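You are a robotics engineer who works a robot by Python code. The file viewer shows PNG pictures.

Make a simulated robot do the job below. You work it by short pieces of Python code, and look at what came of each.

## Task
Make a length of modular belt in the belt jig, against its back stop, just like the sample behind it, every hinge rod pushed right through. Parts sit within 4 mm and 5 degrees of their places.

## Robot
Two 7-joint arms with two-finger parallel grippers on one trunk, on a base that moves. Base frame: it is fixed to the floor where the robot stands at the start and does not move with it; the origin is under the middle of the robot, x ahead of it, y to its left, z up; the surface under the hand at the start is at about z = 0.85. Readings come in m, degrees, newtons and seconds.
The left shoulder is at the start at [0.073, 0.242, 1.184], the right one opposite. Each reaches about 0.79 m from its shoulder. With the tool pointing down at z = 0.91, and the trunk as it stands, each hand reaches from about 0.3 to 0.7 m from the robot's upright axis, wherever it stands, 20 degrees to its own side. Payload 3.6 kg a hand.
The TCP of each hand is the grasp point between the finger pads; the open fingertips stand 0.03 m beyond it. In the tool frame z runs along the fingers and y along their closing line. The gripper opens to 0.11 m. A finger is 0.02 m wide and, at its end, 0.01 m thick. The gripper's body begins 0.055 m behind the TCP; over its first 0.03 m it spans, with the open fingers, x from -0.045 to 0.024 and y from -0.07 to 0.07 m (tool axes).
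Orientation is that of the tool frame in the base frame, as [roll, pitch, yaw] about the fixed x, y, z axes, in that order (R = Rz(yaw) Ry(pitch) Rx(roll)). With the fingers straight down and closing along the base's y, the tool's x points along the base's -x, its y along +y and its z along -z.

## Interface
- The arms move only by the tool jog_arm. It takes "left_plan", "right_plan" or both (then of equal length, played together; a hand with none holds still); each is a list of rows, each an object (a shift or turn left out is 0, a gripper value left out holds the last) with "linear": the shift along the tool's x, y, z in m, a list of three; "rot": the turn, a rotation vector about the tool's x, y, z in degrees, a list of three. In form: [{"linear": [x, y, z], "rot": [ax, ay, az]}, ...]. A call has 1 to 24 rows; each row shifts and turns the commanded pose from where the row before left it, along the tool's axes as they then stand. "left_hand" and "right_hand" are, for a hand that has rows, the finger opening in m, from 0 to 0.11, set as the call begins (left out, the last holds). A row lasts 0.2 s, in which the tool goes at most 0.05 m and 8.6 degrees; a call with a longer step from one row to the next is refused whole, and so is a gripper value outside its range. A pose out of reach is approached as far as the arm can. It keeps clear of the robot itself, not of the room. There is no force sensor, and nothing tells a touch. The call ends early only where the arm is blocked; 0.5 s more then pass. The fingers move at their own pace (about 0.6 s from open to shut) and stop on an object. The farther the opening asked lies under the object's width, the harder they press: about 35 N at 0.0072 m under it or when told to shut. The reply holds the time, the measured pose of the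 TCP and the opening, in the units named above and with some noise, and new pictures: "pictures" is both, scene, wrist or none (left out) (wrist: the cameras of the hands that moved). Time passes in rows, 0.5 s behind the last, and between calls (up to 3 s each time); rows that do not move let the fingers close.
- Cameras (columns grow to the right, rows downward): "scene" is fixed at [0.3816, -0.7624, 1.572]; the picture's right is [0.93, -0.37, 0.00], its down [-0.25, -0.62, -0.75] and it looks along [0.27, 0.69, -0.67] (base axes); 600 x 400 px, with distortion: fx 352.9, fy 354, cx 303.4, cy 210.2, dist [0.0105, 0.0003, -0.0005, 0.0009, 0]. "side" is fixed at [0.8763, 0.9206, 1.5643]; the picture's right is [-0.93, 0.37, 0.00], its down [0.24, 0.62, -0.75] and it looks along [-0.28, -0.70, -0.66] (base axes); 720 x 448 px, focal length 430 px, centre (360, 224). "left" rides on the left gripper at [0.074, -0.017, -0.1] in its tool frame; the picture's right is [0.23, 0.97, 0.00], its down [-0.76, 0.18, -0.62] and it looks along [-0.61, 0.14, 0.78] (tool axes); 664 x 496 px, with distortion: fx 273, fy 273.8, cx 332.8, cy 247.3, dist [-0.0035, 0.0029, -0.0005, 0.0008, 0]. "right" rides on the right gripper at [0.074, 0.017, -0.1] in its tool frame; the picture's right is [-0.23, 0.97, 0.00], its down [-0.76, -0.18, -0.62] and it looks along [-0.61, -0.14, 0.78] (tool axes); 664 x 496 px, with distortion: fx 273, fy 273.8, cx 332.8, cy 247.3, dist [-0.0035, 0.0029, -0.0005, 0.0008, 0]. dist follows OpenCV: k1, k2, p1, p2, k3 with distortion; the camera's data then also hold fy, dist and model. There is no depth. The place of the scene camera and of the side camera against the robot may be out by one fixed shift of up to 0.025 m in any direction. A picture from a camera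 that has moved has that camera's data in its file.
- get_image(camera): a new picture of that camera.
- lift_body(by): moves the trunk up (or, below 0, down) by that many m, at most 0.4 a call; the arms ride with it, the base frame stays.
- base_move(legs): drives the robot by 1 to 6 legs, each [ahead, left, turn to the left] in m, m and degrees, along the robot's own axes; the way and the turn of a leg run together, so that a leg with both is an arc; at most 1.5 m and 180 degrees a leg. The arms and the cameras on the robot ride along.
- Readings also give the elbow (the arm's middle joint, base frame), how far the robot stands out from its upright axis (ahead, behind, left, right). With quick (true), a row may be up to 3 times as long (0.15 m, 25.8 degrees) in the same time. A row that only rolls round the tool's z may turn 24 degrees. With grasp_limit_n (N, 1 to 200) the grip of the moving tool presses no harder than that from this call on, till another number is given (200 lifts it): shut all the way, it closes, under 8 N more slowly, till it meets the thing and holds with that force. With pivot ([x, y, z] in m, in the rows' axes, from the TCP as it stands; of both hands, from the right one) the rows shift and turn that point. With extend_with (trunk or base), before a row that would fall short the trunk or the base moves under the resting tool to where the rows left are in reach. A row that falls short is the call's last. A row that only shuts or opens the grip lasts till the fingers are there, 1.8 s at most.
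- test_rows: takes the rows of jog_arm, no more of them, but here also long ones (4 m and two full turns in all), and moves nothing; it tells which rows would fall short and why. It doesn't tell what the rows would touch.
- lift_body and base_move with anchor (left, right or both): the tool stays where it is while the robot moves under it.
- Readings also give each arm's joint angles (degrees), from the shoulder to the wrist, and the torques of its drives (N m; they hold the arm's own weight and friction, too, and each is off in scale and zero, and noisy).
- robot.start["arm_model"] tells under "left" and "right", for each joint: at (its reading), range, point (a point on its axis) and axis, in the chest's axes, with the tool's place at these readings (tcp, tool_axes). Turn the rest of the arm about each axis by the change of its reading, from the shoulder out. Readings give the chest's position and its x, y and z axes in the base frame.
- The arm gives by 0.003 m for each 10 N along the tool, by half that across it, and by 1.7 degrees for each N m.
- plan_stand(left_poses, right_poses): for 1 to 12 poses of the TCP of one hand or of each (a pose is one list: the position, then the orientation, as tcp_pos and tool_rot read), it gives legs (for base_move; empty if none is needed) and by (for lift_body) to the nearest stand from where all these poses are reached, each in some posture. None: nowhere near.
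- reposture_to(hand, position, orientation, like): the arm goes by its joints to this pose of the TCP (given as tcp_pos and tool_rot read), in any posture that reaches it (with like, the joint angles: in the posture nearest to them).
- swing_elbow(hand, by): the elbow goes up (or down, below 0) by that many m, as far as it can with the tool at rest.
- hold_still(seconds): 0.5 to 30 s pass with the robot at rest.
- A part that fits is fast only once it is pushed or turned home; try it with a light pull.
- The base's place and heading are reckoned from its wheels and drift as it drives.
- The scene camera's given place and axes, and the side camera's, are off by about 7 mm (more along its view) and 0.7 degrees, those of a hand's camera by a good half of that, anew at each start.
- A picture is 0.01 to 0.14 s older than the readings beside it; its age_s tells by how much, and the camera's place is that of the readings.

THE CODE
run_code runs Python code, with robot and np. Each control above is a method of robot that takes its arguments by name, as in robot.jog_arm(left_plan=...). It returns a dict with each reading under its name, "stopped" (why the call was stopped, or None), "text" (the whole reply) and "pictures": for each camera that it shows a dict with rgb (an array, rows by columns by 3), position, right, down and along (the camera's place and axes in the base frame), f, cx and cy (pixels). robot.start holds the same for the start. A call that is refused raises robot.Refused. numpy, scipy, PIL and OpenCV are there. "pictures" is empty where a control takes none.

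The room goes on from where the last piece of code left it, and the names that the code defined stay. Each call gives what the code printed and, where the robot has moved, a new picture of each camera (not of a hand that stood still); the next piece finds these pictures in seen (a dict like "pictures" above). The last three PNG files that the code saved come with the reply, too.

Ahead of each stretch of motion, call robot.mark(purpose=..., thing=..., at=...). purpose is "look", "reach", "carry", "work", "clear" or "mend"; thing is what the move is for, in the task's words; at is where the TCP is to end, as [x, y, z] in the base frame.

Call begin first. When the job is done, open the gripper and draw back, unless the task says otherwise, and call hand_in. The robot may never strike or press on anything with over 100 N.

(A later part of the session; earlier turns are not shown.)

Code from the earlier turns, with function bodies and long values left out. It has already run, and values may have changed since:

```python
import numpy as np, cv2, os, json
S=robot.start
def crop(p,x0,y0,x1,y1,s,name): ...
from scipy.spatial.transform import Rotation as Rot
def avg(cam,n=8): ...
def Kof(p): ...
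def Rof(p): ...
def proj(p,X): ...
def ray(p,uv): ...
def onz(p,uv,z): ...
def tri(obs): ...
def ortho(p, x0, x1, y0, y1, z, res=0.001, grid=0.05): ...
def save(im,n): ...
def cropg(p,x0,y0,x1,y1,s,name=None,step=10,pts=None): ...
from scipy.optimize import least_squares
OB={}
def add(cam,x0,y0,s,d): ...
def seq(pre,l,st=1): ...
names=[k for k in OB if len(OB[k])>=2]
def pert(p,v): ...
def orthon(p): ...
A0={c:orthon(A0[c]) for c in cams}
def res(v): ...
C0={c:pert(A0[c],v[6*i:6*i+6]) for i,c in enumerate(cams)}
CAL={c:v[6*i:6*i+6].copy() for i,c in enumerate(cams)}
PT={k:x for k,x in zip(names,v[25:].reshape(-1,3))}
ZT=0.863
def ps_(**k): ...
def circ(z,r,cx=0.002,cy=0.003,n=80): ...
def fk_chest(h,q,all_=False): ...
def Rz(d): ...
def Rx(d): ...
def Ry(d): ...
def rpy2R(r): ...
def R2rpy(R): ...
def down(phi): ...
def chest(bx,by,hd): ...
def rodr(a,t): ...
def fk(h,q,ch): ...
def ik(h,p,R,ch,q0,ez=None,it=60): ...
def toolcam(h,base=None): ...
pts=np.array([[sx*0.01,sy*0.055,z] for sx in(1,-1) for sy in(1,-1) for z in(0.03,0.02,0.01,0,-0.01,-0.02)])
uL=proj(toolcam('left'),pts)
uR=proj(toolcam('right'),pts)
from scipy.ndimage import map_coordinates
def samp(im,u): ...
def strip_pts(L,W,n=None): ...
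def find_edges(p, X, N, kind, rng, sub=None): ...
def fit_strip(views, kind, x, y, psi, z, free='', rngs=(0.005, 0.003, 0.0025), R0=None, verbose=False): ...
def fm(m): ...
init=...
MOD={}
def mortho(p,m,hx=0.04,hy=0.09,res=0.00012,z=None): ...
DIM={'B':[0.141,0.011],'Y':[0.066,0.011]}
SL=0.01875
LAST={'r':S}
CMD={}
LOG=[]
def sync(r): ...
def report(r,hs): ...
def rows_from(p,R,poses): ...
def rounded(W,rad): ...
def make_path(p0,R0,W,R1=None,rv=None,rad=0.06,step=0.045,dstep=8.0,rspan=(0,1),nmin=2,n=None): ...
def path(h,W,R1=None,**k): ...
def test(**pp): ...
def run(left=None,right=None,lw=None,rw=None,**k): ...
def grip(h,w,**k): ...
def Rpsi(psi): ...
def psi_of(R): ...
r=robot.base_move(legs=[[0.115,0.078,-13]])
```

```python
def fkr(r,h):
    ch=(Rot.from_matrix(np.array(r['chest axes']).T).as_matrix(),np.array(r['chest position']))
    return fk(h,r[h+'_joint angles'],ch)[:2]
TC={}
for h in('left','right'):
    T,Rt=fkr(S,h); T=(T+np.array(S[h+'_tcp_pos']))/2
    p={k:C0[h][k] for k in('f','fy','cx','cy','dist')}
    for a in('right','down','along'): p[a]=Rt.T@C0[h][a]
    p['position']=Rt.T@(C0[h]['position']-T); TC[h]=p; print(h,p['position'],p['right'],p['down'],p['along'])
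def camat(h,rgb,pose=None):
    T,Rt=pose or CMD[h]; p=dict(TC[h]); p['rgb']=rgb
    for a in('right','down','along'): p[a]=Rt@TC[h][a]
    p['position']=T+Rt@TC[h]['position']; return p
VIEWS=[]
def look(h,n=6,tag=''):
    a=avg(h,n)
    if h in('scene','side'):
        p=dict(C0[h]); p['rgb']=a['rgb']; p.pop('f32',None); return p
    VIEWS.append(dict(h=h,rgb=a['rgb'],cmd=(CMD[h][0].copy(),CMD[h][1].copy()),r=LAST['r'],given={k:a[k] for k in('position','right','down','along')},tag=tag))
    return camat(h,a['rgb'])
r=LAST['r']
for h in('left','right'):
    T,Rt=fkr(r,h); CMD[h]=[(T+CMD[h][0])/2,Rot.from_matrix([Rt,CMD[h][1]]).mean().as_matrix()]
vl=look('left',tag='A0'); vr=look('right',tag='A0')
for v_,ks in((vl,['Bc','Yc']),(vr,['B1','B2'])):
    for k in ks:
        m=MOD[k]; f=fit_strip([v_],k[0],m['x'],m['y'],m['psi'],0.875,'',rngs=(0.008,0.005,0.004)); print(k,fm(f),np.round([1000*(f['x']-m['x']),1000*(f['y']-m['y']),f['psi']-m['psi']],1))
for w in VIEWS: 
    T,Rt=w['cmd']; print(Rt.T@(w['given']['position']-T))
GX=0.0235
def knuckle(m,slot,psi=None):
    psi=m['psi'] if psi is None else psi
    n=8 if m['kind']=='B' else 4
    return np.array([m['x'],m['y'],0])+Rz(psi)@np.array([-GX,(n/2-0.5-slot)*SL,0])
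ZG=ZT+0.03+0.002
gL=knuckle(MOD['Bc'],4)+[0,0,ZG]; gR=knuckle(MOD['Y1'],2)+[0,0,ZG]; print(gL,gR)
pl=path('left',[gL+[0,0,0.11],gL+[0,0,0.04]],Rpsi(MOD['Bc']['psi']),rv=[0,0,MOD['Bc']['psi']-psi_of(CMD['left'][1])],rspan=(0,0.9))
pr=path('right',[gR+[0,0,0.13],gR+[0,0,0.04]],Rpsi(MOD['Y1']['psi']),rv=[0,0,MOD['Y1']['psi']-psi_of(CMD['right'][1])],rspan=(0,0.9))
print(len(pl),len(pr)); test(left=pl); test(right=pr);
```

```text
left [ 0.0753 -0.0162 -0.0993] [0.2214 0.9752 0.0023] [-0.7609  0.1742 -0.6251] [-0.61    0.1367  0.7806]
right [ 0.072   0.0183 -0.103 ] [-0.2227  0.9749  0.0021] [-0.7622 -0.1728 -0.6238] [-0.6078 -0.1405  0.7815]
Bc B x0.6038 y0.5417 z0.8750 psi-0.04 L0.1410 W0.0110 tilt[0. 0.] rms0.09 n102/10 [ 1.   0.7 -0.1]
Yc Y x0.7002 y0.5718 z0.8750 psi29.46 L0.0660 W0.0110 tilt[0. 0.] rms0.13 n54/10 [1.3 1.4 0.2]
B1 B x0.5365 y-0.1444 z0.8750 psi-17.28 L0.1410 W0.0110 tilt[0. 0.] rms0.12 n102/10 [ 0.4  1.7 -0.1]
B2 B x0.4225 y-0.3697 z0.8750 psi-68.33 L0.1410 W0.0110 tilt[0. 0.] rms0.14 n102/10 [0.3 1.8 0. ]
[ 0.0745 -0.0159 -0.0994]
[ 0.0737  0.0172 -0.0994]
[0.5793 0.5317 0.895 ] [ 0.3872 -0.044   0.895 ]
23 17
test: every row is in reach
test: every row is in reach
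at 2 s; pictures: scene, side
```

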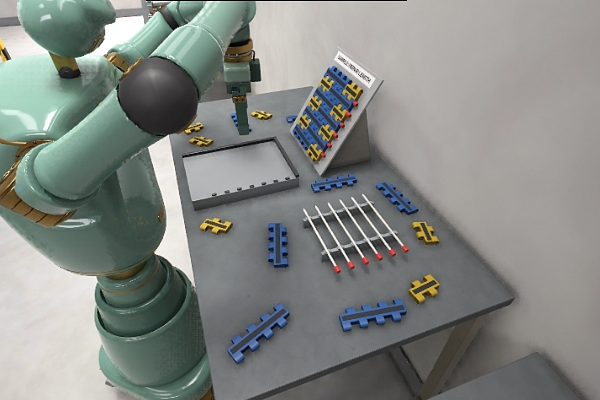

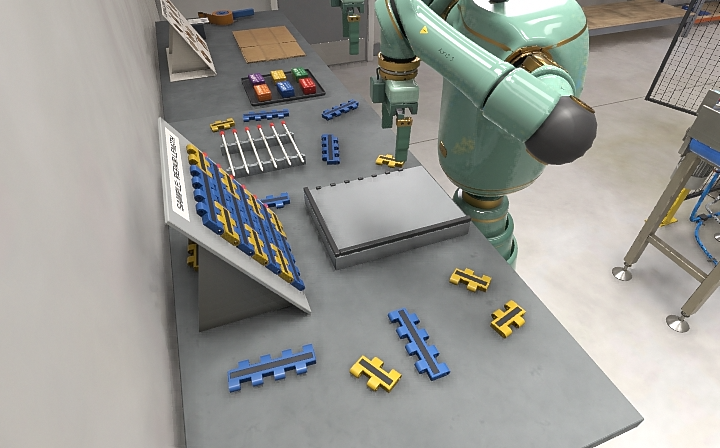

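```python
robot.mark(purpose='reach',thing='long blue and short yellow module for row 1',at=[float(a) for a in gL])
pr=path('right',[gR+[0,0,0.13],gR+[0,0,0.04]],Rpsi(MOD['Y1']['psi']),rv=[0,0,MOD['Y1']['psi']-psi_of(CMD['right'][1])],rspan=(0,0.9),n=len(pl))
r=run(left=pl,right=pr,lw=0.027,rw=0.027)
vl=look('left',tag='hovBc'); vr=look('right',tag='hovY1')
for v_,k in((vl,'Bc'),(vr,'Y1')):
    m=MOD[k]; f=fit_strip([v_],k[0],m['x'],m['y'],m['psi'],0.875,'z',rngs=(0.006,0.004,0.002)); print(k,fm(f),np.round([1000*(f['x']-m['x']),1000*(f['y']-m['y']),f['psi']-m['psi']],1))
cropg(vl,150,20,560,330,3,'a.png',20); cropg(vr,150,20,560,330,3,'b.png',20)
for h in('left','right'): print(np.round((fkr(r,h)[0]-CMD[h][0])*1000,1))
print(r['text'])
```

```text
t7.6 left [0.5792 0.5328 0.936 ] d [-0.1  1.1  1. ] dr [-0.2  -0.    0.26] w 0.027 q [93.4, 97.7, -95.1, 103.0, 117.4, -95.4, -132.8]
t7.6 right [ 0.386  -0.0458  0.9341] d [-1.2 -1.8 -0.9] dr [-0.07  0.07  0.21] w 0.0272 q [98.5, 19.6, -102.3, 133.4, -128.4, 97.6, 24.9]
Bc B x0.5977 y0.5398 z0.8746 psi-0.14 L0.1410 W0.0110 tilt[0. 0.] rms0.17 n25/0 [-5.1 -1.3 -0.2]
code13:49: RuntimeWarning: invalid value encountered in divide
  u=proj(p,X[ok]); t=proj(p,X[ok]+1e-3*T[ok])-u; t/=np.linalg.norm(t,axis=1,keepdims=True)
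numpy/_core/fromnumeric.py:3860: RuntimeWarning: Mean of empty slice.
  return _methods._mean(a, axis=axis, dtype=dtype,
numpy/_core/_methods.py:144: RuntimeWarning: invalid value encountered in scalar divide
  ret = ret.dtype.type(ret / rcount)
Y1 Y x0.3970 y-0.0210 z0.8750 psi46.89 L0.0660 W0.0110 tilt[0. 0.] rmsnan n0/0 [ 0.6 -0.5  0. ]
[-2.  -0.3  1.7]
[-1.8 -2.5 -0.7]
time: 7.6
left_tcp_pos: [0.5792, 0.5328, 0.936]
left_tool_rot: [179.8, 0.0, 0.3]
left_width: 0.027
left_joint angles: [93.4, 97.7, -95.1, 103.0, 117.4, -95.4, -132.8]
left_joint torques: [5.56, 0.79, 7.38, -0.57, 0.04, -0.12, 0.03]
left_elbow: [0.2987, 0.5946, 1.179]
right_tcp_pos: [0.386, -0.0458, 0.9341]
right_tool_rot: [180.0, 0.1, 47.1]
right_width: 0.0272
right_joint angles: [98.5, 19.6, -102.3, 133.4, -128.4, 97.6, 24.9]
right_joint torques: [8.13, -0.61, 7.32, 0.37, 0.05, -0.07, -0.05]
right_elbow: [0.4148, -0.3298, 1.1746]
left joints allow a turn about the tool's z of: [40.0, -300.0]
right joints allow a turn about the tool's z of: [170.0, -90.0]
trunk travel left (down, up): [-0.3, 0.463]
robot x, y, heading: [0.1152, 0.0646, -12.8]
stands out: [0.443, 0.32, 0.626, 0.388]
chest position: [0.1709, 0.0533, 1.1828]
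chest axes: [[0.9641, -0.218, -0.1515], [0.2205, 0.9754, -0.0002], [0.1478, -0.0332, 0.9885]]
at 8 s; pictures: scene, right, left, side, a.png, b.png
```

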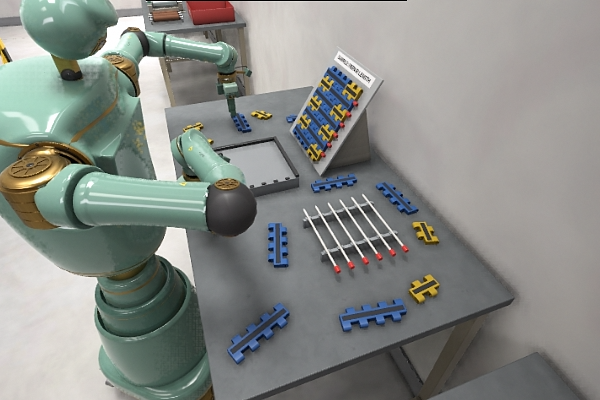

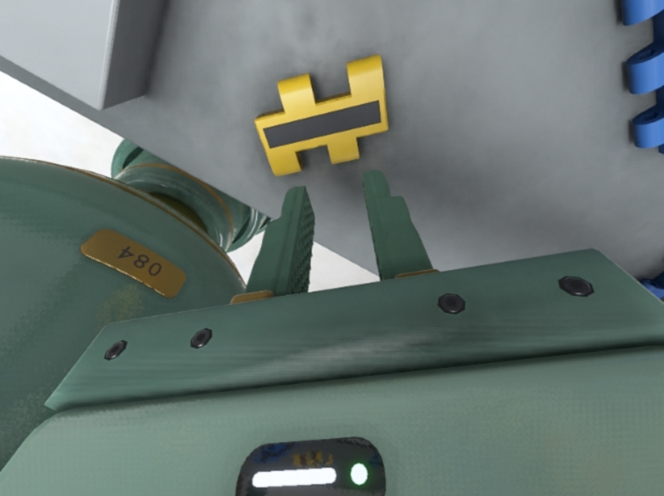

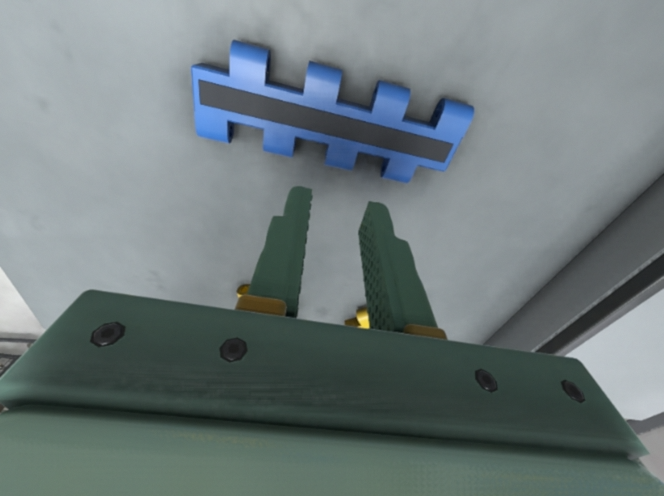

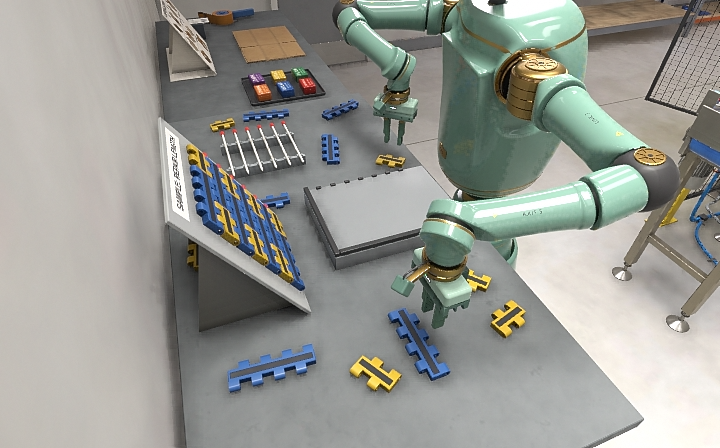

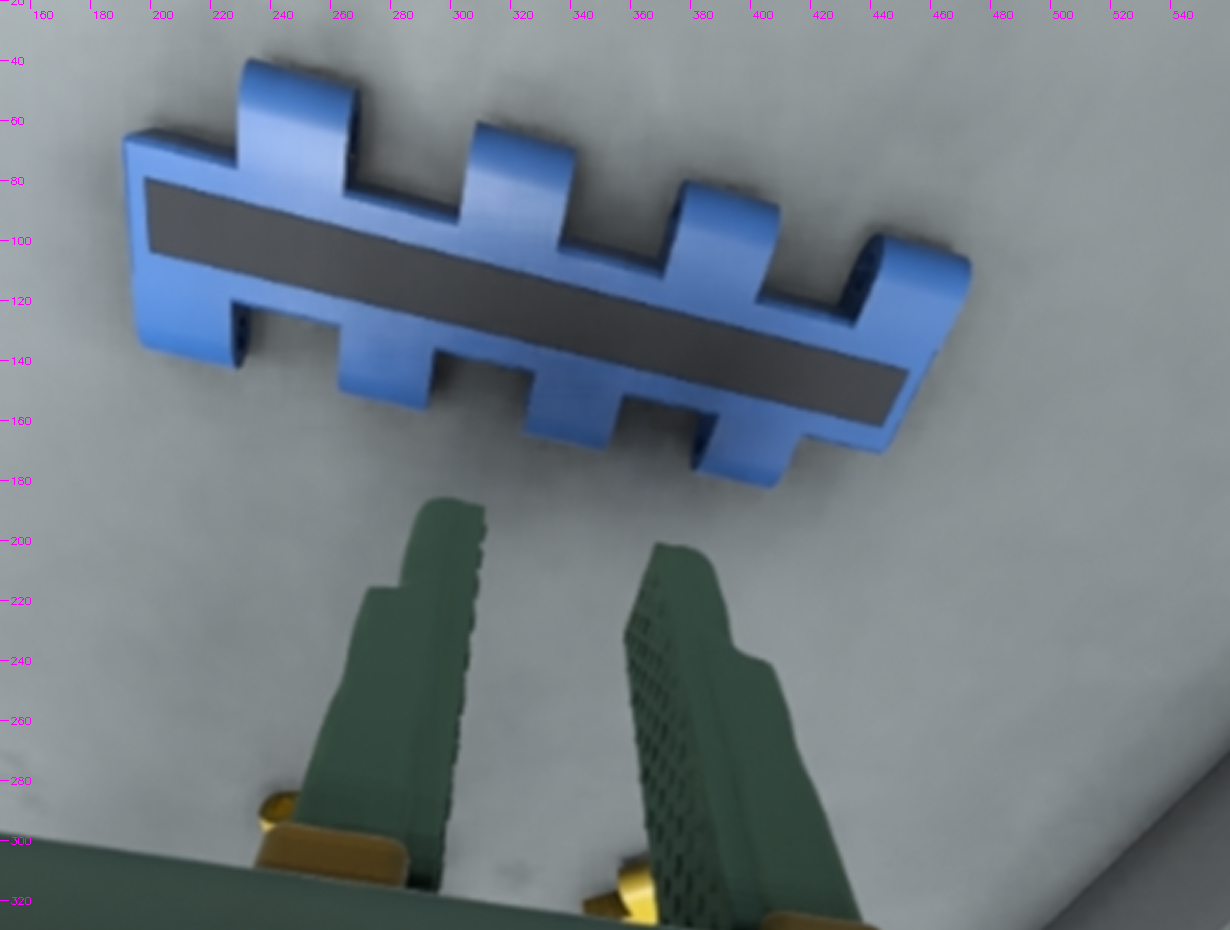

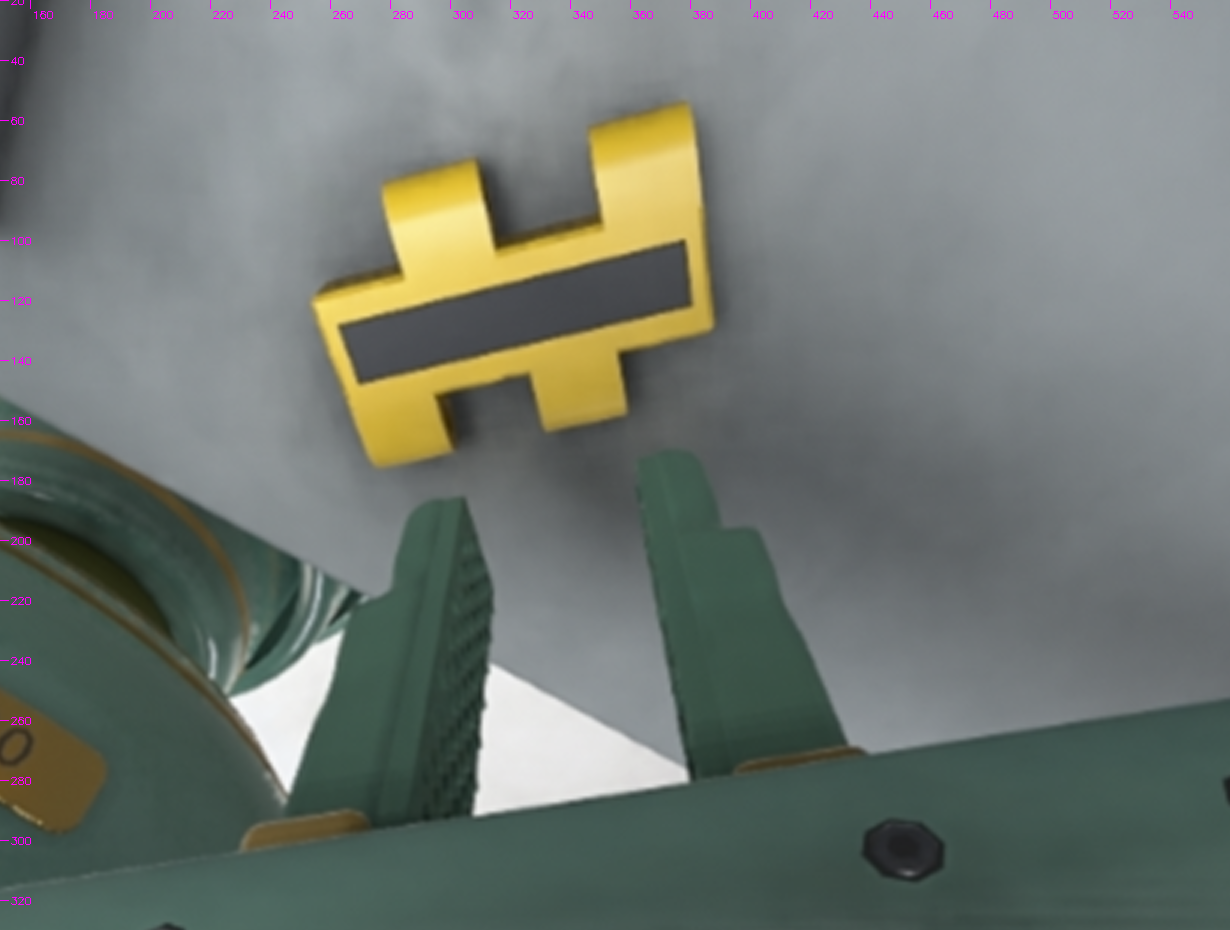

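```python
FO={'left':[(1,-1,0.110,223.3,170.3),(-1,-1,0.110,224.3,205.0),(1,1,0.110,444.8,216.8),(-1,1,0.110,429.0,244.7),(1,-1,0.027,312.0,189.0),(1,1,0.027,368.3,201.0),(-1,1,0.027,358.0,232.0)],
'right':[(1,-1,0.1102,229.0,201.2),(-1,-1,0.1102,243.8,230.8),(1,1,0.1102,449.3,154.7),(-1,1,0.1102,448.0,191.0),(1,-1,0.0272,305.0,185.7),(-1,-1,0.0272,314.7,218.0),(1,1,0.0272,362.3,172.7)]}
TC0={h:dict(TC[h]) for h in TC}
for h in FO:
    F=np.array(FO[h])
    def rs(v):
        p=pert(TC0[h],v[:6]); X=np.c_[F[:,0]*v[6],F[:,1]*(F[:,2]/2+v[7]),np.full(len(F),0.03)]
        return np.r_[((proj(p,X)-F[:,3:])/0.4).ravel(),v[3:6]/np.radians(0.3)]
    s=least_squares(rs,np.r_[np.zeros(6),0.01,0],x_scale=1e-3); v=s.x
    TC[h]=pert(TC0[h],v[:6]); print(h,TC[h]['position'],np.degrees(v[3:6]),v[6:],np.round(s.fun*0.4,1))
def coarse(p,kind,x,y,psi,z,rng=0.015,dpsi=6):
    im=p['rgb'].astype(np.float32)
    f=(im[...,2]-im[...,0]) if kind=='B' else ((im[...,0]+im[...,1])/2-im[...,2])
    f=np.clip(f,0,70); L,W=DIM[kind]; res=0.0005; best=(-1e9,)
    hx=W/2+0.004; hy=L/2+0.003
    xs=np.arange(-hx-rng,hx+rng+1e-9,res); ys=np.arange(-hy-rng,hy+rng+1e-9,res); G=np.stack(list(np.meshgrid(xs,ys,indexing='ij'))+[np.zeros((len(xs),len(ys)))],-1)
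    tx=np.arange(-hx,hx+1e-9,res); ty=np.arange(-hy,hy+1e-9,res); TX,TY=np.meshgrid(tx,ty,indexing='ij')
    ins=(np.abs(TX)<W/2)&(np.abs(TY)<L/2); T=np.where(ins,-1/ins.sum(),1/(~ins).sum()).astype(np.float32)
    for a in np.arange(-dpsi,dpsi+.1,1.0):
        R=Rz(psi+a); u=proj(p,G@R.T+[x,y,z]).astype(np.float32); o=cv2.remap(f,u[...,0],u[...,1],cv2.INTER_LINEAR)
        c=cv2.matchTemplate(o,T,cv2.TM_CCORR); i,j=np.unravel_index(c.argmax(),c.shape)
        if c[i,j]>best[0]: d=R@np.array([xs[i]+hx,ys[j]+hy,0]); best=(c[i,j],x+d[0],y+d[1],psi+a)
    return best[1:]
def find(p,m,z=None,free='z',rng=0.012,dpsi=4,rngs=(0.004,0.003,0.002)):
    z=z or m['z']; x,y,ps=coarse(p,m['kind'],m['x'],m['y'],m['psi'],z,rng,dpsi)
    return fit_strip([p],m['kind'],x,y,ps,z,free,rngs=rngs)
def overlay(p,m):
    P_,N=strip_pts(*DIM[m['kind']]); return proj(p,P_@Rz(m['psi']).T+[m['x'],m['y'],m['z']])
vl=camat('left',vl['rgb']); vr=camat('right',vr['rgb']); ims=[]
for v_,k in((vl,'Bc'),(vr,'Y1')):
    m=MOD[k]
    for fr in('','z','zt'):
        f=find(v_,m,free=fr); print(k,fm(f),np.round([1000*(f['x']-m['x']),1000*(f['y']-m['y']),f['psi']-m['psi']],1))
    ims.append(cropg(v_,170,30,490,210,3,None,20,overlay(v_,f)))
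save(np.vstack(ims),'a.png')
```

```text
left [ 0.0707 -0.0177 -0.0905] [ 0.0228  0.0277 -0.2181] [0.0095 0.0008] [ 0.2  0.1 -0.1  0.4  0.2  0.2 -0.   0.3 -0.2 -0.   0.2 -0.1 -0.2 -0.8  0.   0.  -0.3]
right [ 0.0666  0.0125 -0.0976] [-0.2169  0.0789 -0.1784] [0.0097 0.0011] [-0.1  0.3  0.5  0.2  0.2 -0.1  0.   0.3 -0.4 -0.3 -0.1 -0.7 -0.2  0.4 -0.3  0.1 -0.2]
Bc B x0.6120 y0.5459 z0.8750 psi0.01 L0.1410 W0.0110 tilt[0. 0.] rms0.10 n93/5 [ 9.1  4.9 -0. ]
Bc B x0.6117 y0.5454 z0.8739 psi0.00 L0.1410 W0.0110 tilt[0. 0.] rms0.07 n93/5 [ 8.9  4.3 -0. ]
Bc B x0.6116 y0.5450 z0.8736 psi-0.09 L0.1410 W0.0110 tilt[0.4 0.5] rms0.07 n93/5 [ 8.8  3.9 -0.1]
Y1 Y x0.4043 y-0.0211 z0.8750 psi46.80 L0.0660 W0.0110 tilt[0. 0.] rms0.89 n54/10 [ 7.9 -0.7 -0.1]
Y1 Y x0.4038 y-0.0222 z0.8702 psi46.82 L0.0660 W0.0110 tilt[0. 0.] rms0.37 n54/10 [ 7.3 -1.7 -0.1]
Y1 Y x0.4037 y-0.0219 z0.8708 psi47.28 L0.0660 W0.0110 tilt[-3.3 11.3] rms0.12 n54/10 [ 7.2 -1.4  0.4]
at 8 s; pictures: a.png
```

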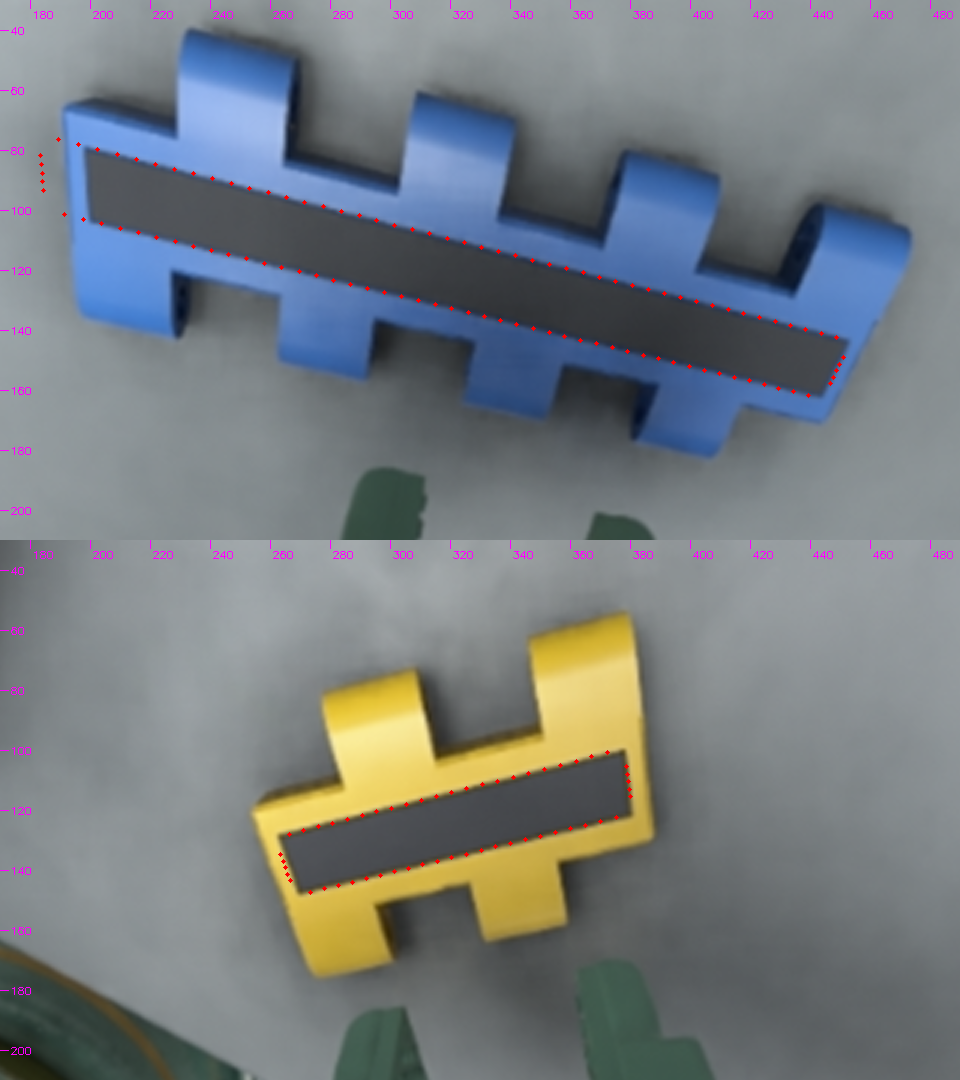

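```python
def find(p,m,z=None,free='z',rng=0.012,dpsi=4,rngs=(0.006,0.004,0.003,0.002)):
    z=z or m['z']; best=None
    for dz in((0,-0.008,0.008) if 'z' in free or 'L' in free else (0,)):
        x,y,ps=coarse(p,m['kind'],m['x'],m['y'],m['psi'],z+dz,rng,dpsi)
        f=fit_strip([p],m['kind'],x,y,ps,z+dz,free,rngs=rngs)
        if f['nend']>=9 and f['rms']<0.6: return f
        if best is None or f['nend']>best['nend']: best=f
    return best
def ends_px(p,f):
    d=Rz(f['psi'])@np.array([0,f['L']/2,0]); c=np.array([f['x'],f['y'],f['z']]); return proj(p,np.array([c+d,c-d]))
import warnings; warnings.filterwarnings('ignore')
BV=[]  # views for the adjustment
for c in('scene','side'): BV.append(dict(cam=c,obs={k:OB[k][c] for k in names if c in OB[k] and k[0] not in 'YB'},mods={}))
for h in('left','right'):
    T,Rt=fkr(S,h); T=(T+np.array(S[h+'_tcp_pos'])+(A0[h]['position']-Rt@np.array([0.074,0.017*(1 if h=='right' else -1),-0.1])))/3
    BV.append(dict(cam=h,pose=(T,Rt),stand=0,obs={k:OB[k][h] for k in names if h in OB[k] and k[0] not in 'YB'},mods={}))
vis={'scene':['Y1','B1','B2','B3','Y2','Y3','B4'],'side':['Y1','B1','Ya','Yb','Bc','Yc','Bd'],'left':['Y1','Ya','Yb','Yc'],'right':['Y1','B1','B2']}
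for b in BV:
    for k in vis[b['cam']]:
        m=MOD[k]; f=fit_strip([C0[b['cam']]],k[0],m['x'],m['y'],m['psi'],0.875,'LW',rngs=(0.005,0.005,0.005))
        if f['nend']>=9: b['mods'][k]=ends_px(C0[b['cam']],f)
def est_pose(w):
    h=w['h']; r=w['r']; T,Rt=fkr(r,h); Rm=Rot.from_matrix([Rt,rpy2R(r[h+'_tool_rot'])]).mean().as_matrix()
    return (T+np.array(r[h+'_tcp_pos'])+w['given']['position']-Rm@np.array([0.074,0.017*(1 if h=='right' else -1),-0.1]))/3,Rm
def addview(w,ks,stand=1,z=0.868):
    pose=est_pose(w); p=camat(w['h'],w['rgb'],pose); b=dict(cam=w['h'],pose=pose,stand=stand,obs={},mods={})
    for k in ks:
        f=find(p,MOD[k],z=z,free='LW',rng=0.015,rngs=(0.007,0.005,0.004,0.004)); print(w['tag'],k,fm(f))
        if f['nend']>=9: b['mods'][k]=ends_px(p,f)
    BV.append(b)
for w,ks in zip(VIEWS,(['Bc','Yc'],['B1','B2'],['Bc'],['Y1'])): addview(w,ks)
pn=[k for k in names if k[0] not in 'YB']; mn=list(MOD)
NOM={h:dict(TC0[h]) for h in TC0}
for h in NOM:
    t=toolcam(h)
    for a in('position','right','down','along'): NOM[h][a]=t[a]
def unpack(v):
    d={}; i=0
    for nme,n in(('scene',6),('side',6),('left',6),('right',6),('odo',3),('g',6),('pts',3*len(pn)),('mods',3*len(mn)),('nz',6*len(BV))):
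        d[nme]=v[i:i+n]; i+=n
    return d
def bcam(d,i):
    b=BV[i]; c=b['cam']
    if c in('scene','side'): return pert(A0[c],d[c])
    t=pert(NOM[c],d[c]); T,Rt=b['pose']; nz=d['nz'][6*i:6*i+6]
    T=T+nz[:3]; Rt=Rot.from_rotvec(nz[3:]).as_matrix()@Rt
    if b['stand']==1:
        Ro=Rz(np.degrees(d['odo'][2])); c0=np.array([0.118,0.066,0]); T=Ro@(T-c0)+c0+[d['odo'][0],d['odo'][1],0]; Rt=Ro@Rt
    p=dict(t)
    for a in('right','down','along'): p[a]=Rt@t[a]
    p['position']=T+Rt@t['position']; return p
def res2(v):
    d=unpack(v); zt,LB,LY,zf,hw,dl=d['g']; Xp=d['pts'].reshape(-1,3); M=d['mods'].reshape(-1,3); r=[]
    for i,b in enumerate(BV):
        p=bcam(d,i)
        if b['obs']: r.append(((proj(p,Xp[[pn.index(k) for k in b['obs']]])-np.array(list(b['obs'].values())))/0.3).ravel())
        E=[];U=[]
        for k,u in b['mods'].items():
            x,y,ps=M[mn.index(k)]; L=(LB if k[0]=='B' else LY)/2; dd=np.array([-np.sin(ps)*L,np.cos(ps)*L,0]); c=np.array([x,y,zt]); E+=[c+dd,c-dd]; U+=list(u)
        if E: r.append(((proj(p,np.array(E))-np.array(U))/0.2).ravel())
    for h in FO:
        F=np.array(FO[h]); X=np.c_[F[:,0]*hw,F[:,1]*(F[:,2]/2+dl),np.full(len(F),zf)]
        r.append(((proj(pert(NOM[h],d[h]),X)-F[:,3:])/0.4).ravel()); r+=[d[h][:3]/0.004,d[h][3:]/np.radians(0.35)]
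    for c in('scene','side'): r+=[d[c][:3]/0.016,d[c][3:]/np.radians(0.6)]
    nz=d['nz'].reshape(-1,6); r+=[(nz[:,:3]/0.0007).ravel(),(nz[:,3:]/np.radians(0.08)).ravel(),d['odo']/[0.003,0.003,0.004],[(zf-0.03)/0.003]]
    r.append((M[:,:2]-M0[:,:2]).ravel()/0.1); r.append((M[:,2]-M0[:,2])/0.1)
    return np.concatenate(r)
M0=np.array([[MOD[k]['x'],MOD[k]['y'],np.radians(MOD[k]['psi'])] for k in mn])
v0=np.r_[CAL['scene'],CAL['side'],np.zeros(15),0.872,0.141,0.066,0.03,0.01,0.001,np.array([PT[k] for k in pn]).ravel(),M0.ravel(),np.zeros(6*len(BV))]
sol=least_squares(res2,v0,loss='soft_l1',x_scale=1e-3); d=unpack(sol.x)
sd=unpack(np.sqrt(np.diag(np.linalg.inv(sol.jac.T@sol.jac))))
for k in('scene','side','left','right'): print(k,np.round(d[k][:3]*1000,1),np.round(np.degrees(d[k][3:]),2),np.round(sd[k][:3]*1000,1))
print('odo',d['odo'],'g',d['g'],sd['g'],'rms',np.sqrt(np.mean(sol.fun**2))); print(np.round(d['nz'].reshape(-1,6)*[1000,1000,1000,57,57,57],2))
for k,x in zip(pn,d['pts'].reshape(-1,3)): 
    if k[:2] in('st','NR','bs','fe','NL','hd'): print(k,x)
```

```text
A0 Bc B x0.6060 y0.5387 z0.8680 psi0.18 L0.1407 W0.0111 tilt[0. 0.] rms0.06 n102/10
A0 Yc Y x0.7017 y0.5689 z0.8680 psi29.69 L0.0659 W0.0105 tilt[0. 0.] rms0.09 n54/10
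A0 B1 B x0.5410 y-0.1493 z0.8680 psi-17.15 L0.1410 W0.0113 tilt[0. 0.] rms0.08 n102/10
A0 B2 B x0.4274 y-0.3747 z0.8680 psi-68.19 L0.1413 W0.0108 tilt[0. 0.] rms0.13 n102/10
hovBc Bc B x0.6088 y0.5419 z0.8680 psi0.20 L0.1400 W0.0115 tilt[0. 0.] rms0.06 n102/10
hovY1 Y1 Y x0.4021 y-0.0239 z0.8680 psi47.02 L0.0664 W0.0115 tilt[0. 0.] rms0.06 n54/10
scene [ -2.8 -12.3 -10. ] [-0.28  0.13  0.62] [2.3 2.1 3.7]
side [  2.3  -3.  -15.3] [ 0.36  0.47 -0.2 ] [2.2 1.6 3.5]
left [-2.9 -0.6  5.8] [ 0.05 -0.27  0.13] [0.4 0.3 3.1]
right [-7.7 -4.1 -0.4] [-0.02 -0.01 -0.41] [0.4 0.3 3.1]
odo [ 0.0009 -0.0002  0.0003] g [0.8688 0.1421 0.0668 0.0265 0.0095 0.0009] [0.0031 0.0003 0.0002 0.0031 0.0001 0.0002] rms 0.5208793477618944
[[-0.    0.   -0.   -0.   -0.   -0.  ]
 [-0.   -0.    0.    0.   -0.   -0.  ]
 [-0.03 -0.15  0.94 -0.02 -0.01 -0.01]
 [-0.02  0.19  0.03 -0.02  0.02  0.  ]
 [ 0.14  0.19  0.3   0.03  0.   -0.02]
 [ 0.26  0.03  0.17 -0.   -0.02  0.02]
 [-0.28 -0.4  -0.58 -0.01  0.01 -0.01]
 [-0.07  0.13 -0.89 -0.    0.   -0.01]]
st1 [0.4198 0.0717 0.8978]
st2 [0.4577 0.0713 0.898 ]
st3 [0.4957 0.071  0.8978]
st4 [0.5337 0.0705 0.8978]
st5 [0.5716 0.0701 0.8979]
st6 [0.6094 0.0697 0.8979]
st7 [0.6475 0.0696 0.8973]
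NRt [0.3544 0.0693 0.8939]
NRb [0.3545 0.0691 0.8566]
bsFL [0.688  0.3142 0.9042]
feN [0.3572 0.3168 0.9047]
bsR [0.6848 0.066  0.9051]
hd1 [ 0.6452 -0.305   0.8899]
hd2 [ 0.6815 -0.3053  0.8896]
hd3 [ 0.7206 -0.3053  0.8899]
hd4 [ 0.7584 -0.3058  0.8898]
hd5 [ 0.7965 -0.3064  0.8899]
hd6 [ 0.833  -0.3072  0.8905]
NLb [0.3569 0.3164 0.8575]
at 8 s; pictures: none, as the robot has not moved
```

```python
for h in('left','right'): TC[h]=pert(NOM[h],d[h])
for c in('scene','side'):
    C0[c]=pert(A0[c],d[c]); C0[c].pop('f32',None)
PT2=dict(zip(pn,d['pts'].reshape(-1,3)))
DIM={'B':[0.1421,0.0115],'Y':[0.0668,0.0115]}; ZM=0.8688; ZT=0.857; ZJ=0.894; ZF=0.0265; SL=0.0189; PITCH=0.038; TH=0.012
old=dict(MOD)
for k,x in zip(mn,d['mods'].reshape(-1,3)): MOD[k]=dict(MOD[k],x=x[0],y=x[1],psi=np.degrees(x[2]),z=ZM)
MOD['B5']=fit_strip([C0['scene']],'B',0.942,-0.098,3.2,ZM,'',rngs=(0.009,0.006,0.005))
for k in MOD: print(k,fm(MOD[k]))
def grasp_pose(f,slot,zt=None):
    return knuckle(f,slot)+[0,0,(f['z'] if zt is None else zt)-TH+0.002+ZF],Rpsi(f['psi'])
vl=camat('left',vl['rgb']); vr=camat('right',vr['rgb'])
fL=find(vl,MOD['Bc']); fR=find(vr,MOD['Y1']); print(fm(fL)); print(fm(fR))
gL,RL=grasp_pose(fL,4); gR,RR=grasp_pose(fR,2); print(gL,gR)
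pl=path('left',[gL+[0,0,0.024],gL],RL,rad=0.01,step=0.018,rspan=(0,0.5),n=4); pr=path('right',[gR+[0,0,0.024],gR],RR,rad=0.01,step=0.018,rspan=(0,0.5),n=4)
print([np.round(p-gL,4) for p,_ in pl],[np.round(p-gR,4) for p,_ in pr])
robot.mark(purpose='reach',thing='long blue and short yellow module for row 1',at=[float(a) for a in gL])
r=run(left=pl,right=pr)
vl=look('left',tag='atBc'); vr=look('right',tag='atY1')
def intool(h,f):
    T,Rt=CMD[h]; c=Rt.T@(np.array([f['x'],f['y'],f['z']])-T); return np.round(c*1000,2),round((f['psi']-psi_of(Rt)+180)%360-180,2)
fL2=find(vl,fL); fR2=find(vr,fR); print(fm(fL2),intool('left',fL2)); print(fm(fR2),intool('right',fR2))
save(np.vstack([cropg(vl,150,40,520,280,3,None,20),cropg(vr,150,40,520,280,3,None,20)]),'a.png')
```

```text
Y1 Y x0.4024 y-0.0242 z0.8688 psi47.01 L0.0663 W0.0115 tilt[0. 0.] rms0.15 n216/40
B1 B x0.5434 y-0.1509 z0.8688 psi-17.08 L0.1405 W0.0110 tilt[0. 0.] rms0.12 n300/24
B2 B x0.4291 y-0.3781 z0.8688 psi-68.19 L0.1407 W0.0110 tilt[0. 0.] rms0.20 n204/20
B3 B x0.6761 y-0.4285 z0.8688 psi80.85 L0.1405 W0.0112 tilt[0. 0.] rms0.12 n102/10
Y2 Y x0.8231 y-0.4114 z0.8688 psi-83.38 L0.0656 W0.0115 tilt[0. 0.] rms0.09 n54/10
Y3 Y x0.9356 y-0.2574 z0.8688 psi-17.36 L0.0647 W0.0112 tilt[0. 0.] rms0.07 n54/10
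B5 B x0.9419 y-0.0974 z0.8688 psi3.46 L0.1421 W0.0115 tilt[0. 0.] rms0.14 n99/5
B4 B x0.7871 y0.0389 z0.8688 psi85.50 L0.1410 W0.0110 tilt[0. 0.] rms0.17 n154/10
Ya Y x0.4346 y0.4476 z0.8688 psi38.55 L0.0666 W0.0110 tilt[0. 0.] rms0.11 n108/20
Yb Y x0.4203 y0.5584 z0.8688 psi-75.38 L0.0663 W0.0111 tilt[0. 0.] rms0.12 n108/20
Bc B x0.6088 y0.5413 z0.8688 psi0.12 L0.1412 W0.0111 tilt[0. 0.] rms0.18 n173/15
Yc Y x0.7054 y0.5714 z0.8688 psi29.47 L0.0660 W0.0110 tilt[0. 0.] rms0.18 n108/20
Bd B x0.8678 y0.4941 z0.8688 psi85.09 L0.1419 W0.0114 tilt[0. 0.] rms0.09 n102/10
B x0.6094 y0.5411 z0.8682 psi-0.08 L0.1421 W0.0115 tilt[0. 0.] rms0.19 n104/10
Y x0.4029 y-0.0227 z0.8707 psi46.82 L0.0668 W0.0115 tilt[0. 0.] rms0.09 n54/10
[0.5859 0.5317 0.8847] [ 0.3937 -0.0463  0.8872]
[array([-0.0045, -0.    ,  0.0421]), array([-0.0008, -0.    ,  0.0255]), array([0.    , 0.    , 0.0085]), array([0., 0., 0.])] [array([-0.0043,  0.0015,  0.04  ]), array([-0.0007,  0.0002,  0.0243]), array([0.    , 0.    , 0.0081]), array([0., 0., 0.])]
t8.8 left [0.5871 0.531  0.882 ] d [ 1.2 -0.7 -2.7] dr [-0.2   0.1   0.38] w 0.027 q [88.6, 93.6, -100.0, 98.9, 111.6, -83.1, -137.5]
t8.8 right [ 0.3921 -0.0462  0.8867] d [-1.6  0.1 -0.5] dr [-0.    0.14  0.28] w 0.0272 q [93.6, 19.2, -108.0, 129.7, -134.5, 93.6, 25.1]
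B x0.6085 y0.5424 z0.8695 psi-0.12 L0.1421 W0.0115 tilt[0. 0.] rms0.26 n104/10 (array([ 22.6 , -10.74,  15.13]), np.float64(-0.03))
Y x0.4033 y-0.0236 z0.8697 psi46.73 L0.0668 W0.0115 tilt[0. 0.] rms0.13 n54/10 (array([23.16, -8.47, 17.46]), np.float64(-0.09))
at 9 s; pictures: scene, right, left, side, a.png
```

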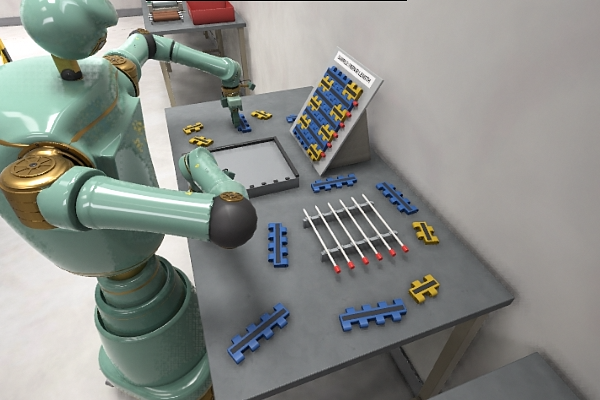

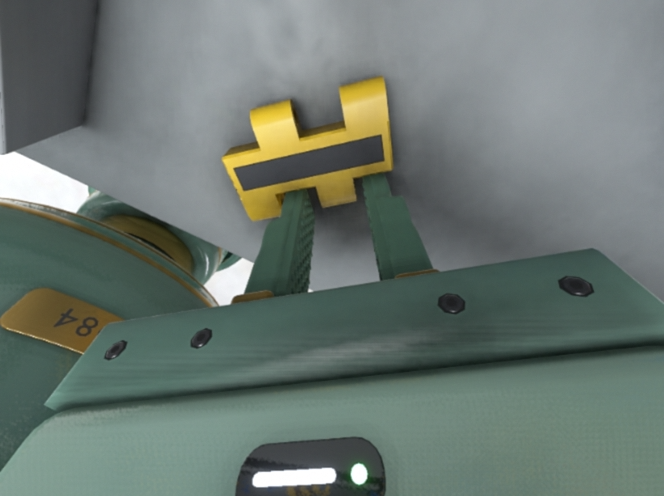

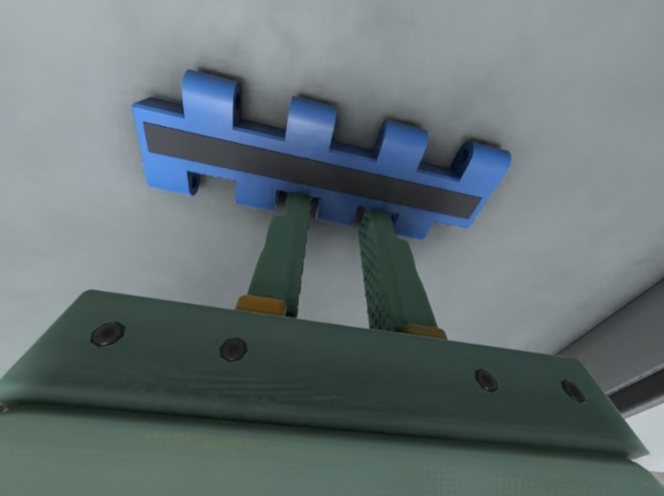

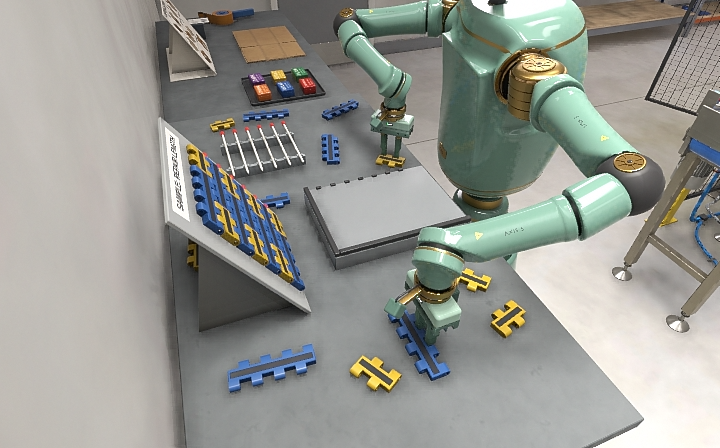

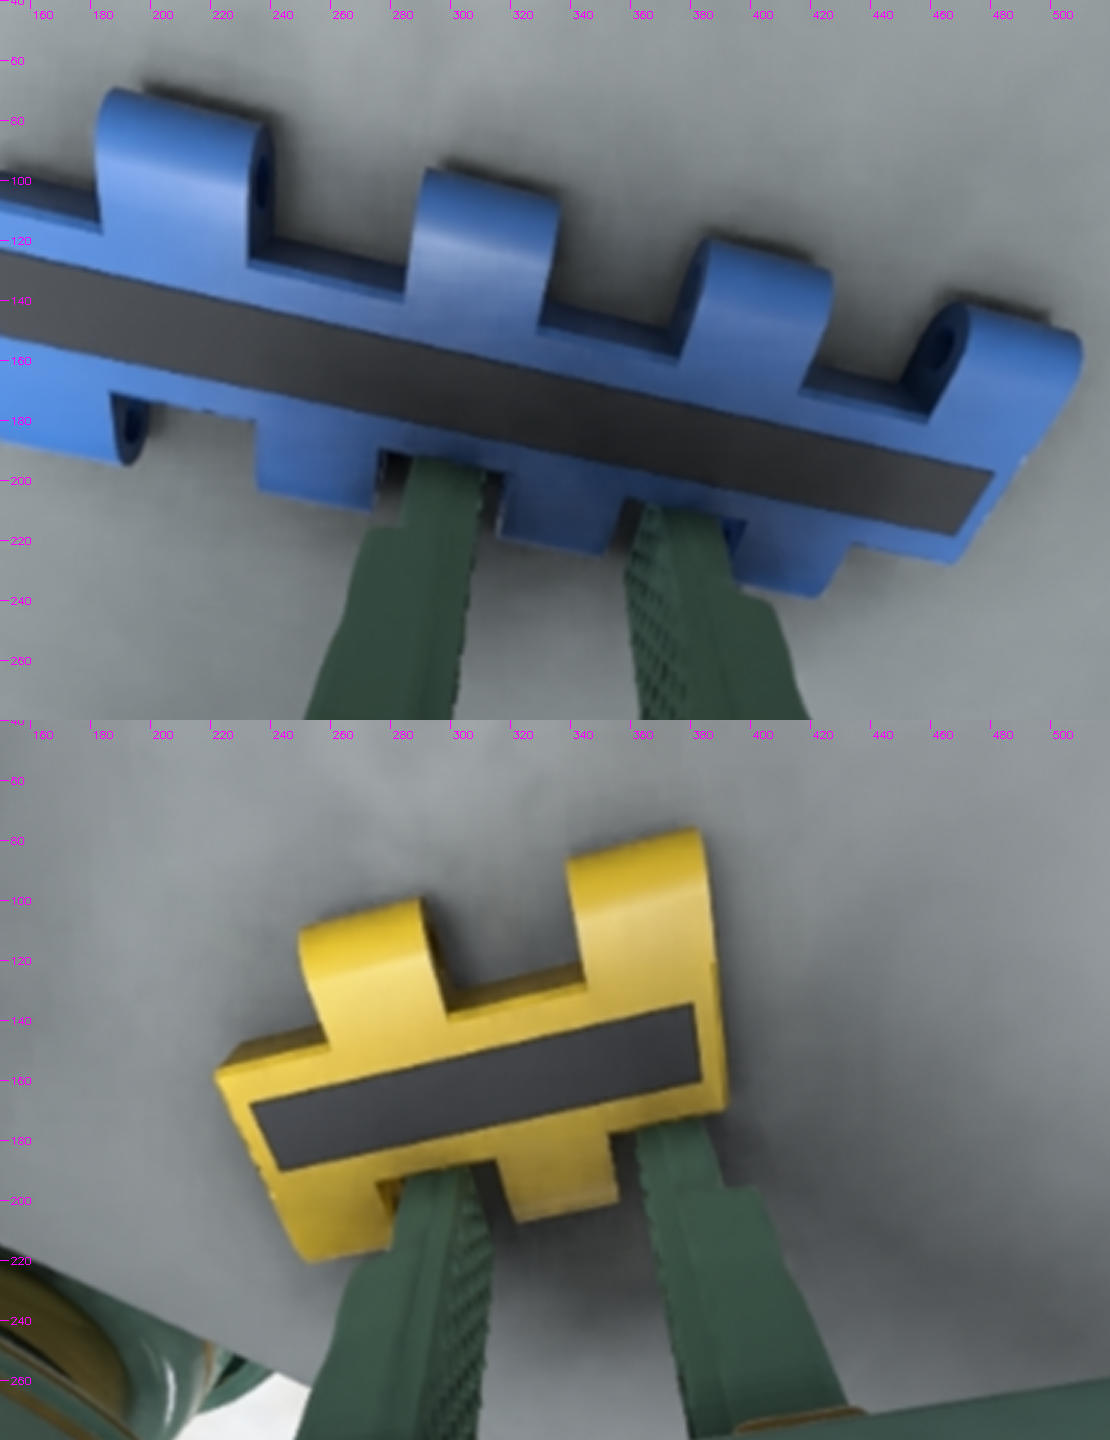

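```python
robot.mark(purpose='reach',thing='long blue and short yellow module for row 1',at=[float(a) for a in CMD['left'][0]])
r=run(left=[tuple(CMD['left'])],right=[tuple(CMD['right'])],lw=0.009,rw=0.009)
vl=look('left',tag='gripBc'); vr=look('right',tag='gripY1')
fL3=find(vl,fL2); fR3=find(vr,fR2); print(fm(fL3),intool('left',fL3)); print(fm(fR3),intool('right',fR3))
JIG=dict(x=0.6487,y=0.189,psi=-0.55)   # middle of row 1
def place_of(row,kind,side):
    off={'B':2*SL,'Y':4*SL}[kind]*(1 if side=='L' else -1)
    c=np.array([JIG['x'],JIG['y'],0])+Rz(JIG['psi'])@np.array([-(row-1)*PITCH,off,0])
    return dict(kind=kind,x=c[0],y=c[1],z=ZJ+TH,psi=JIG['psi'])
def tcp_for(h,f,tgt,dx=0,dz=0):
    # tool pose that brings the held module (seen as f) to tgt
    T,Rt=CMD[h]; Rd=Rz((tgt['psi']-f['psi']+180)%360-180)
    return np.array([tgt['x'],tgt['y'],tgt['z']+dz])+Rz(tgt['psi'])@[dx,0,0]+Rd@(T-np.array([f['x'],f['y'],f['z']])),Rd@Rt
def held(h,rel):
    T,Rt=CMD[h]; c=T+Rt@rel['c']; return dict(kind=rel['kind'],x=c[0],y=c[1],z=c[2],psi=psi_of(Rt)+rel['dpsi'])
def relof(h,f):
    T,Rt=CMD[h]; return dict(kind=f['kind'],c=Rt.T@(np.array([f['x'],f['y'],f['z']])-T),dpsi=(f['psi']-psi_of(Rt)+180)%360-180)
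REL={'left':relof('left',fL3),'right':relof('right',fR3)}
tg=place_of(1,'B','L'); p1,R1=tcp_for('left',fL3,tg,-0.016,0.016); print(p1)
p0=CMD['left'][0]
pl=path('left',[[p0[0],p0[1],0.985],[p1[0],p1[1],0.985],p1],R1,rad=0.05,step=0.04); print(len(pl)); print(np.array([p for p,_ in pl]))
robot.mark(purpose='carry',thing='long blue module to row 1 of the belt jig',at=[float(a) for a in p1])
r=run(left=pl)
vl=look('left',tag='preBc'); f=find(vl,held('left',REL['left'])); print(fm(f),intool('left',f)); print(fm(find(vl,held('left',REL['left']),free='zt')))
save(ortho(vl,0.56,0.72,0.04,0.34,ZJ,0.0002,0.01),'a.png')
```

```text
t9.5 left [0.5853 0.53   0.8842] d [-0.6 -1.7 -0.5] dr [-0.1   0.2  -0.22] w 0.0169 q [88.6, 93.7, -99.8, 99.0, 111.7, -83.3, -137.9]
t9.5 right [ 0.3917 -0.0464  0.8866] d [-2.  -0.1 -0.6] dr [-0.   -0.    0.28] w 0.0171 q [93.6, 19.3, -108.1, 129.8, -134.7, 93.5, 25.1]
B x0.6086 y0.5415 z0.8694 psi0.18 L0.1421 W0.0115 tilt[0. 0.] rms0.27 n104/10 (array([22.72, -9.82, 15.3 ]), np.float64(0.26))
Y x0.4031 y-0.0231 z0.8698 psi46.22 L0.0668 W0.0115 tilt[0. 0.] rms0.14 n54/10 (array([23.3 , -9.  , 17.33]), np.float64(-0.59))
[0.6102 0.2175 0.9373]
12
[[0.5859 0.5317 0.9042]
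 [0.5859 0.5313 0.9432]
 [0.5873 0.5141 0.9767]
 [0.5901 0.4768 0.985 ]
 [0.5932 0.4379 0.985 ]
 [0.5962 0.399  0.985 ]
 [0.5992 0.3601 0.985 ]
 [0.6022 0.3212 0.985 ]
 [0.6052 0.2823 0.985 ]
 [0.6082 0.2436 0.9824]
 [0.6102 0.2178 0.9568]
 [0.6102 0.2175 0.9373]]
t12.3 left [0.61   0.2189 0.9395] d [-0.2  1.4  2.2] dr [0.1  0.2  0.21] w 0.0169 q [92.6, 56.3, -91.7, 114.2, 116.4, -102.9, -77.6]
B x0.6331 y0.2269 z0.9220 psi-0.55 L0.1421 W0.0115 tilt[0. 0.] rms0.26 n104/10 (array([22.75, -9.8 , 15.3 ]), np.float64(0.26))
B x0.6330 y0.2269 z0.9219 psi-0.59 L0.1421 W0.0115 tilt[0.1 2.9] rms0.08 n104/10
at 12 s; pictures: scene, right, left, side, a.png
```

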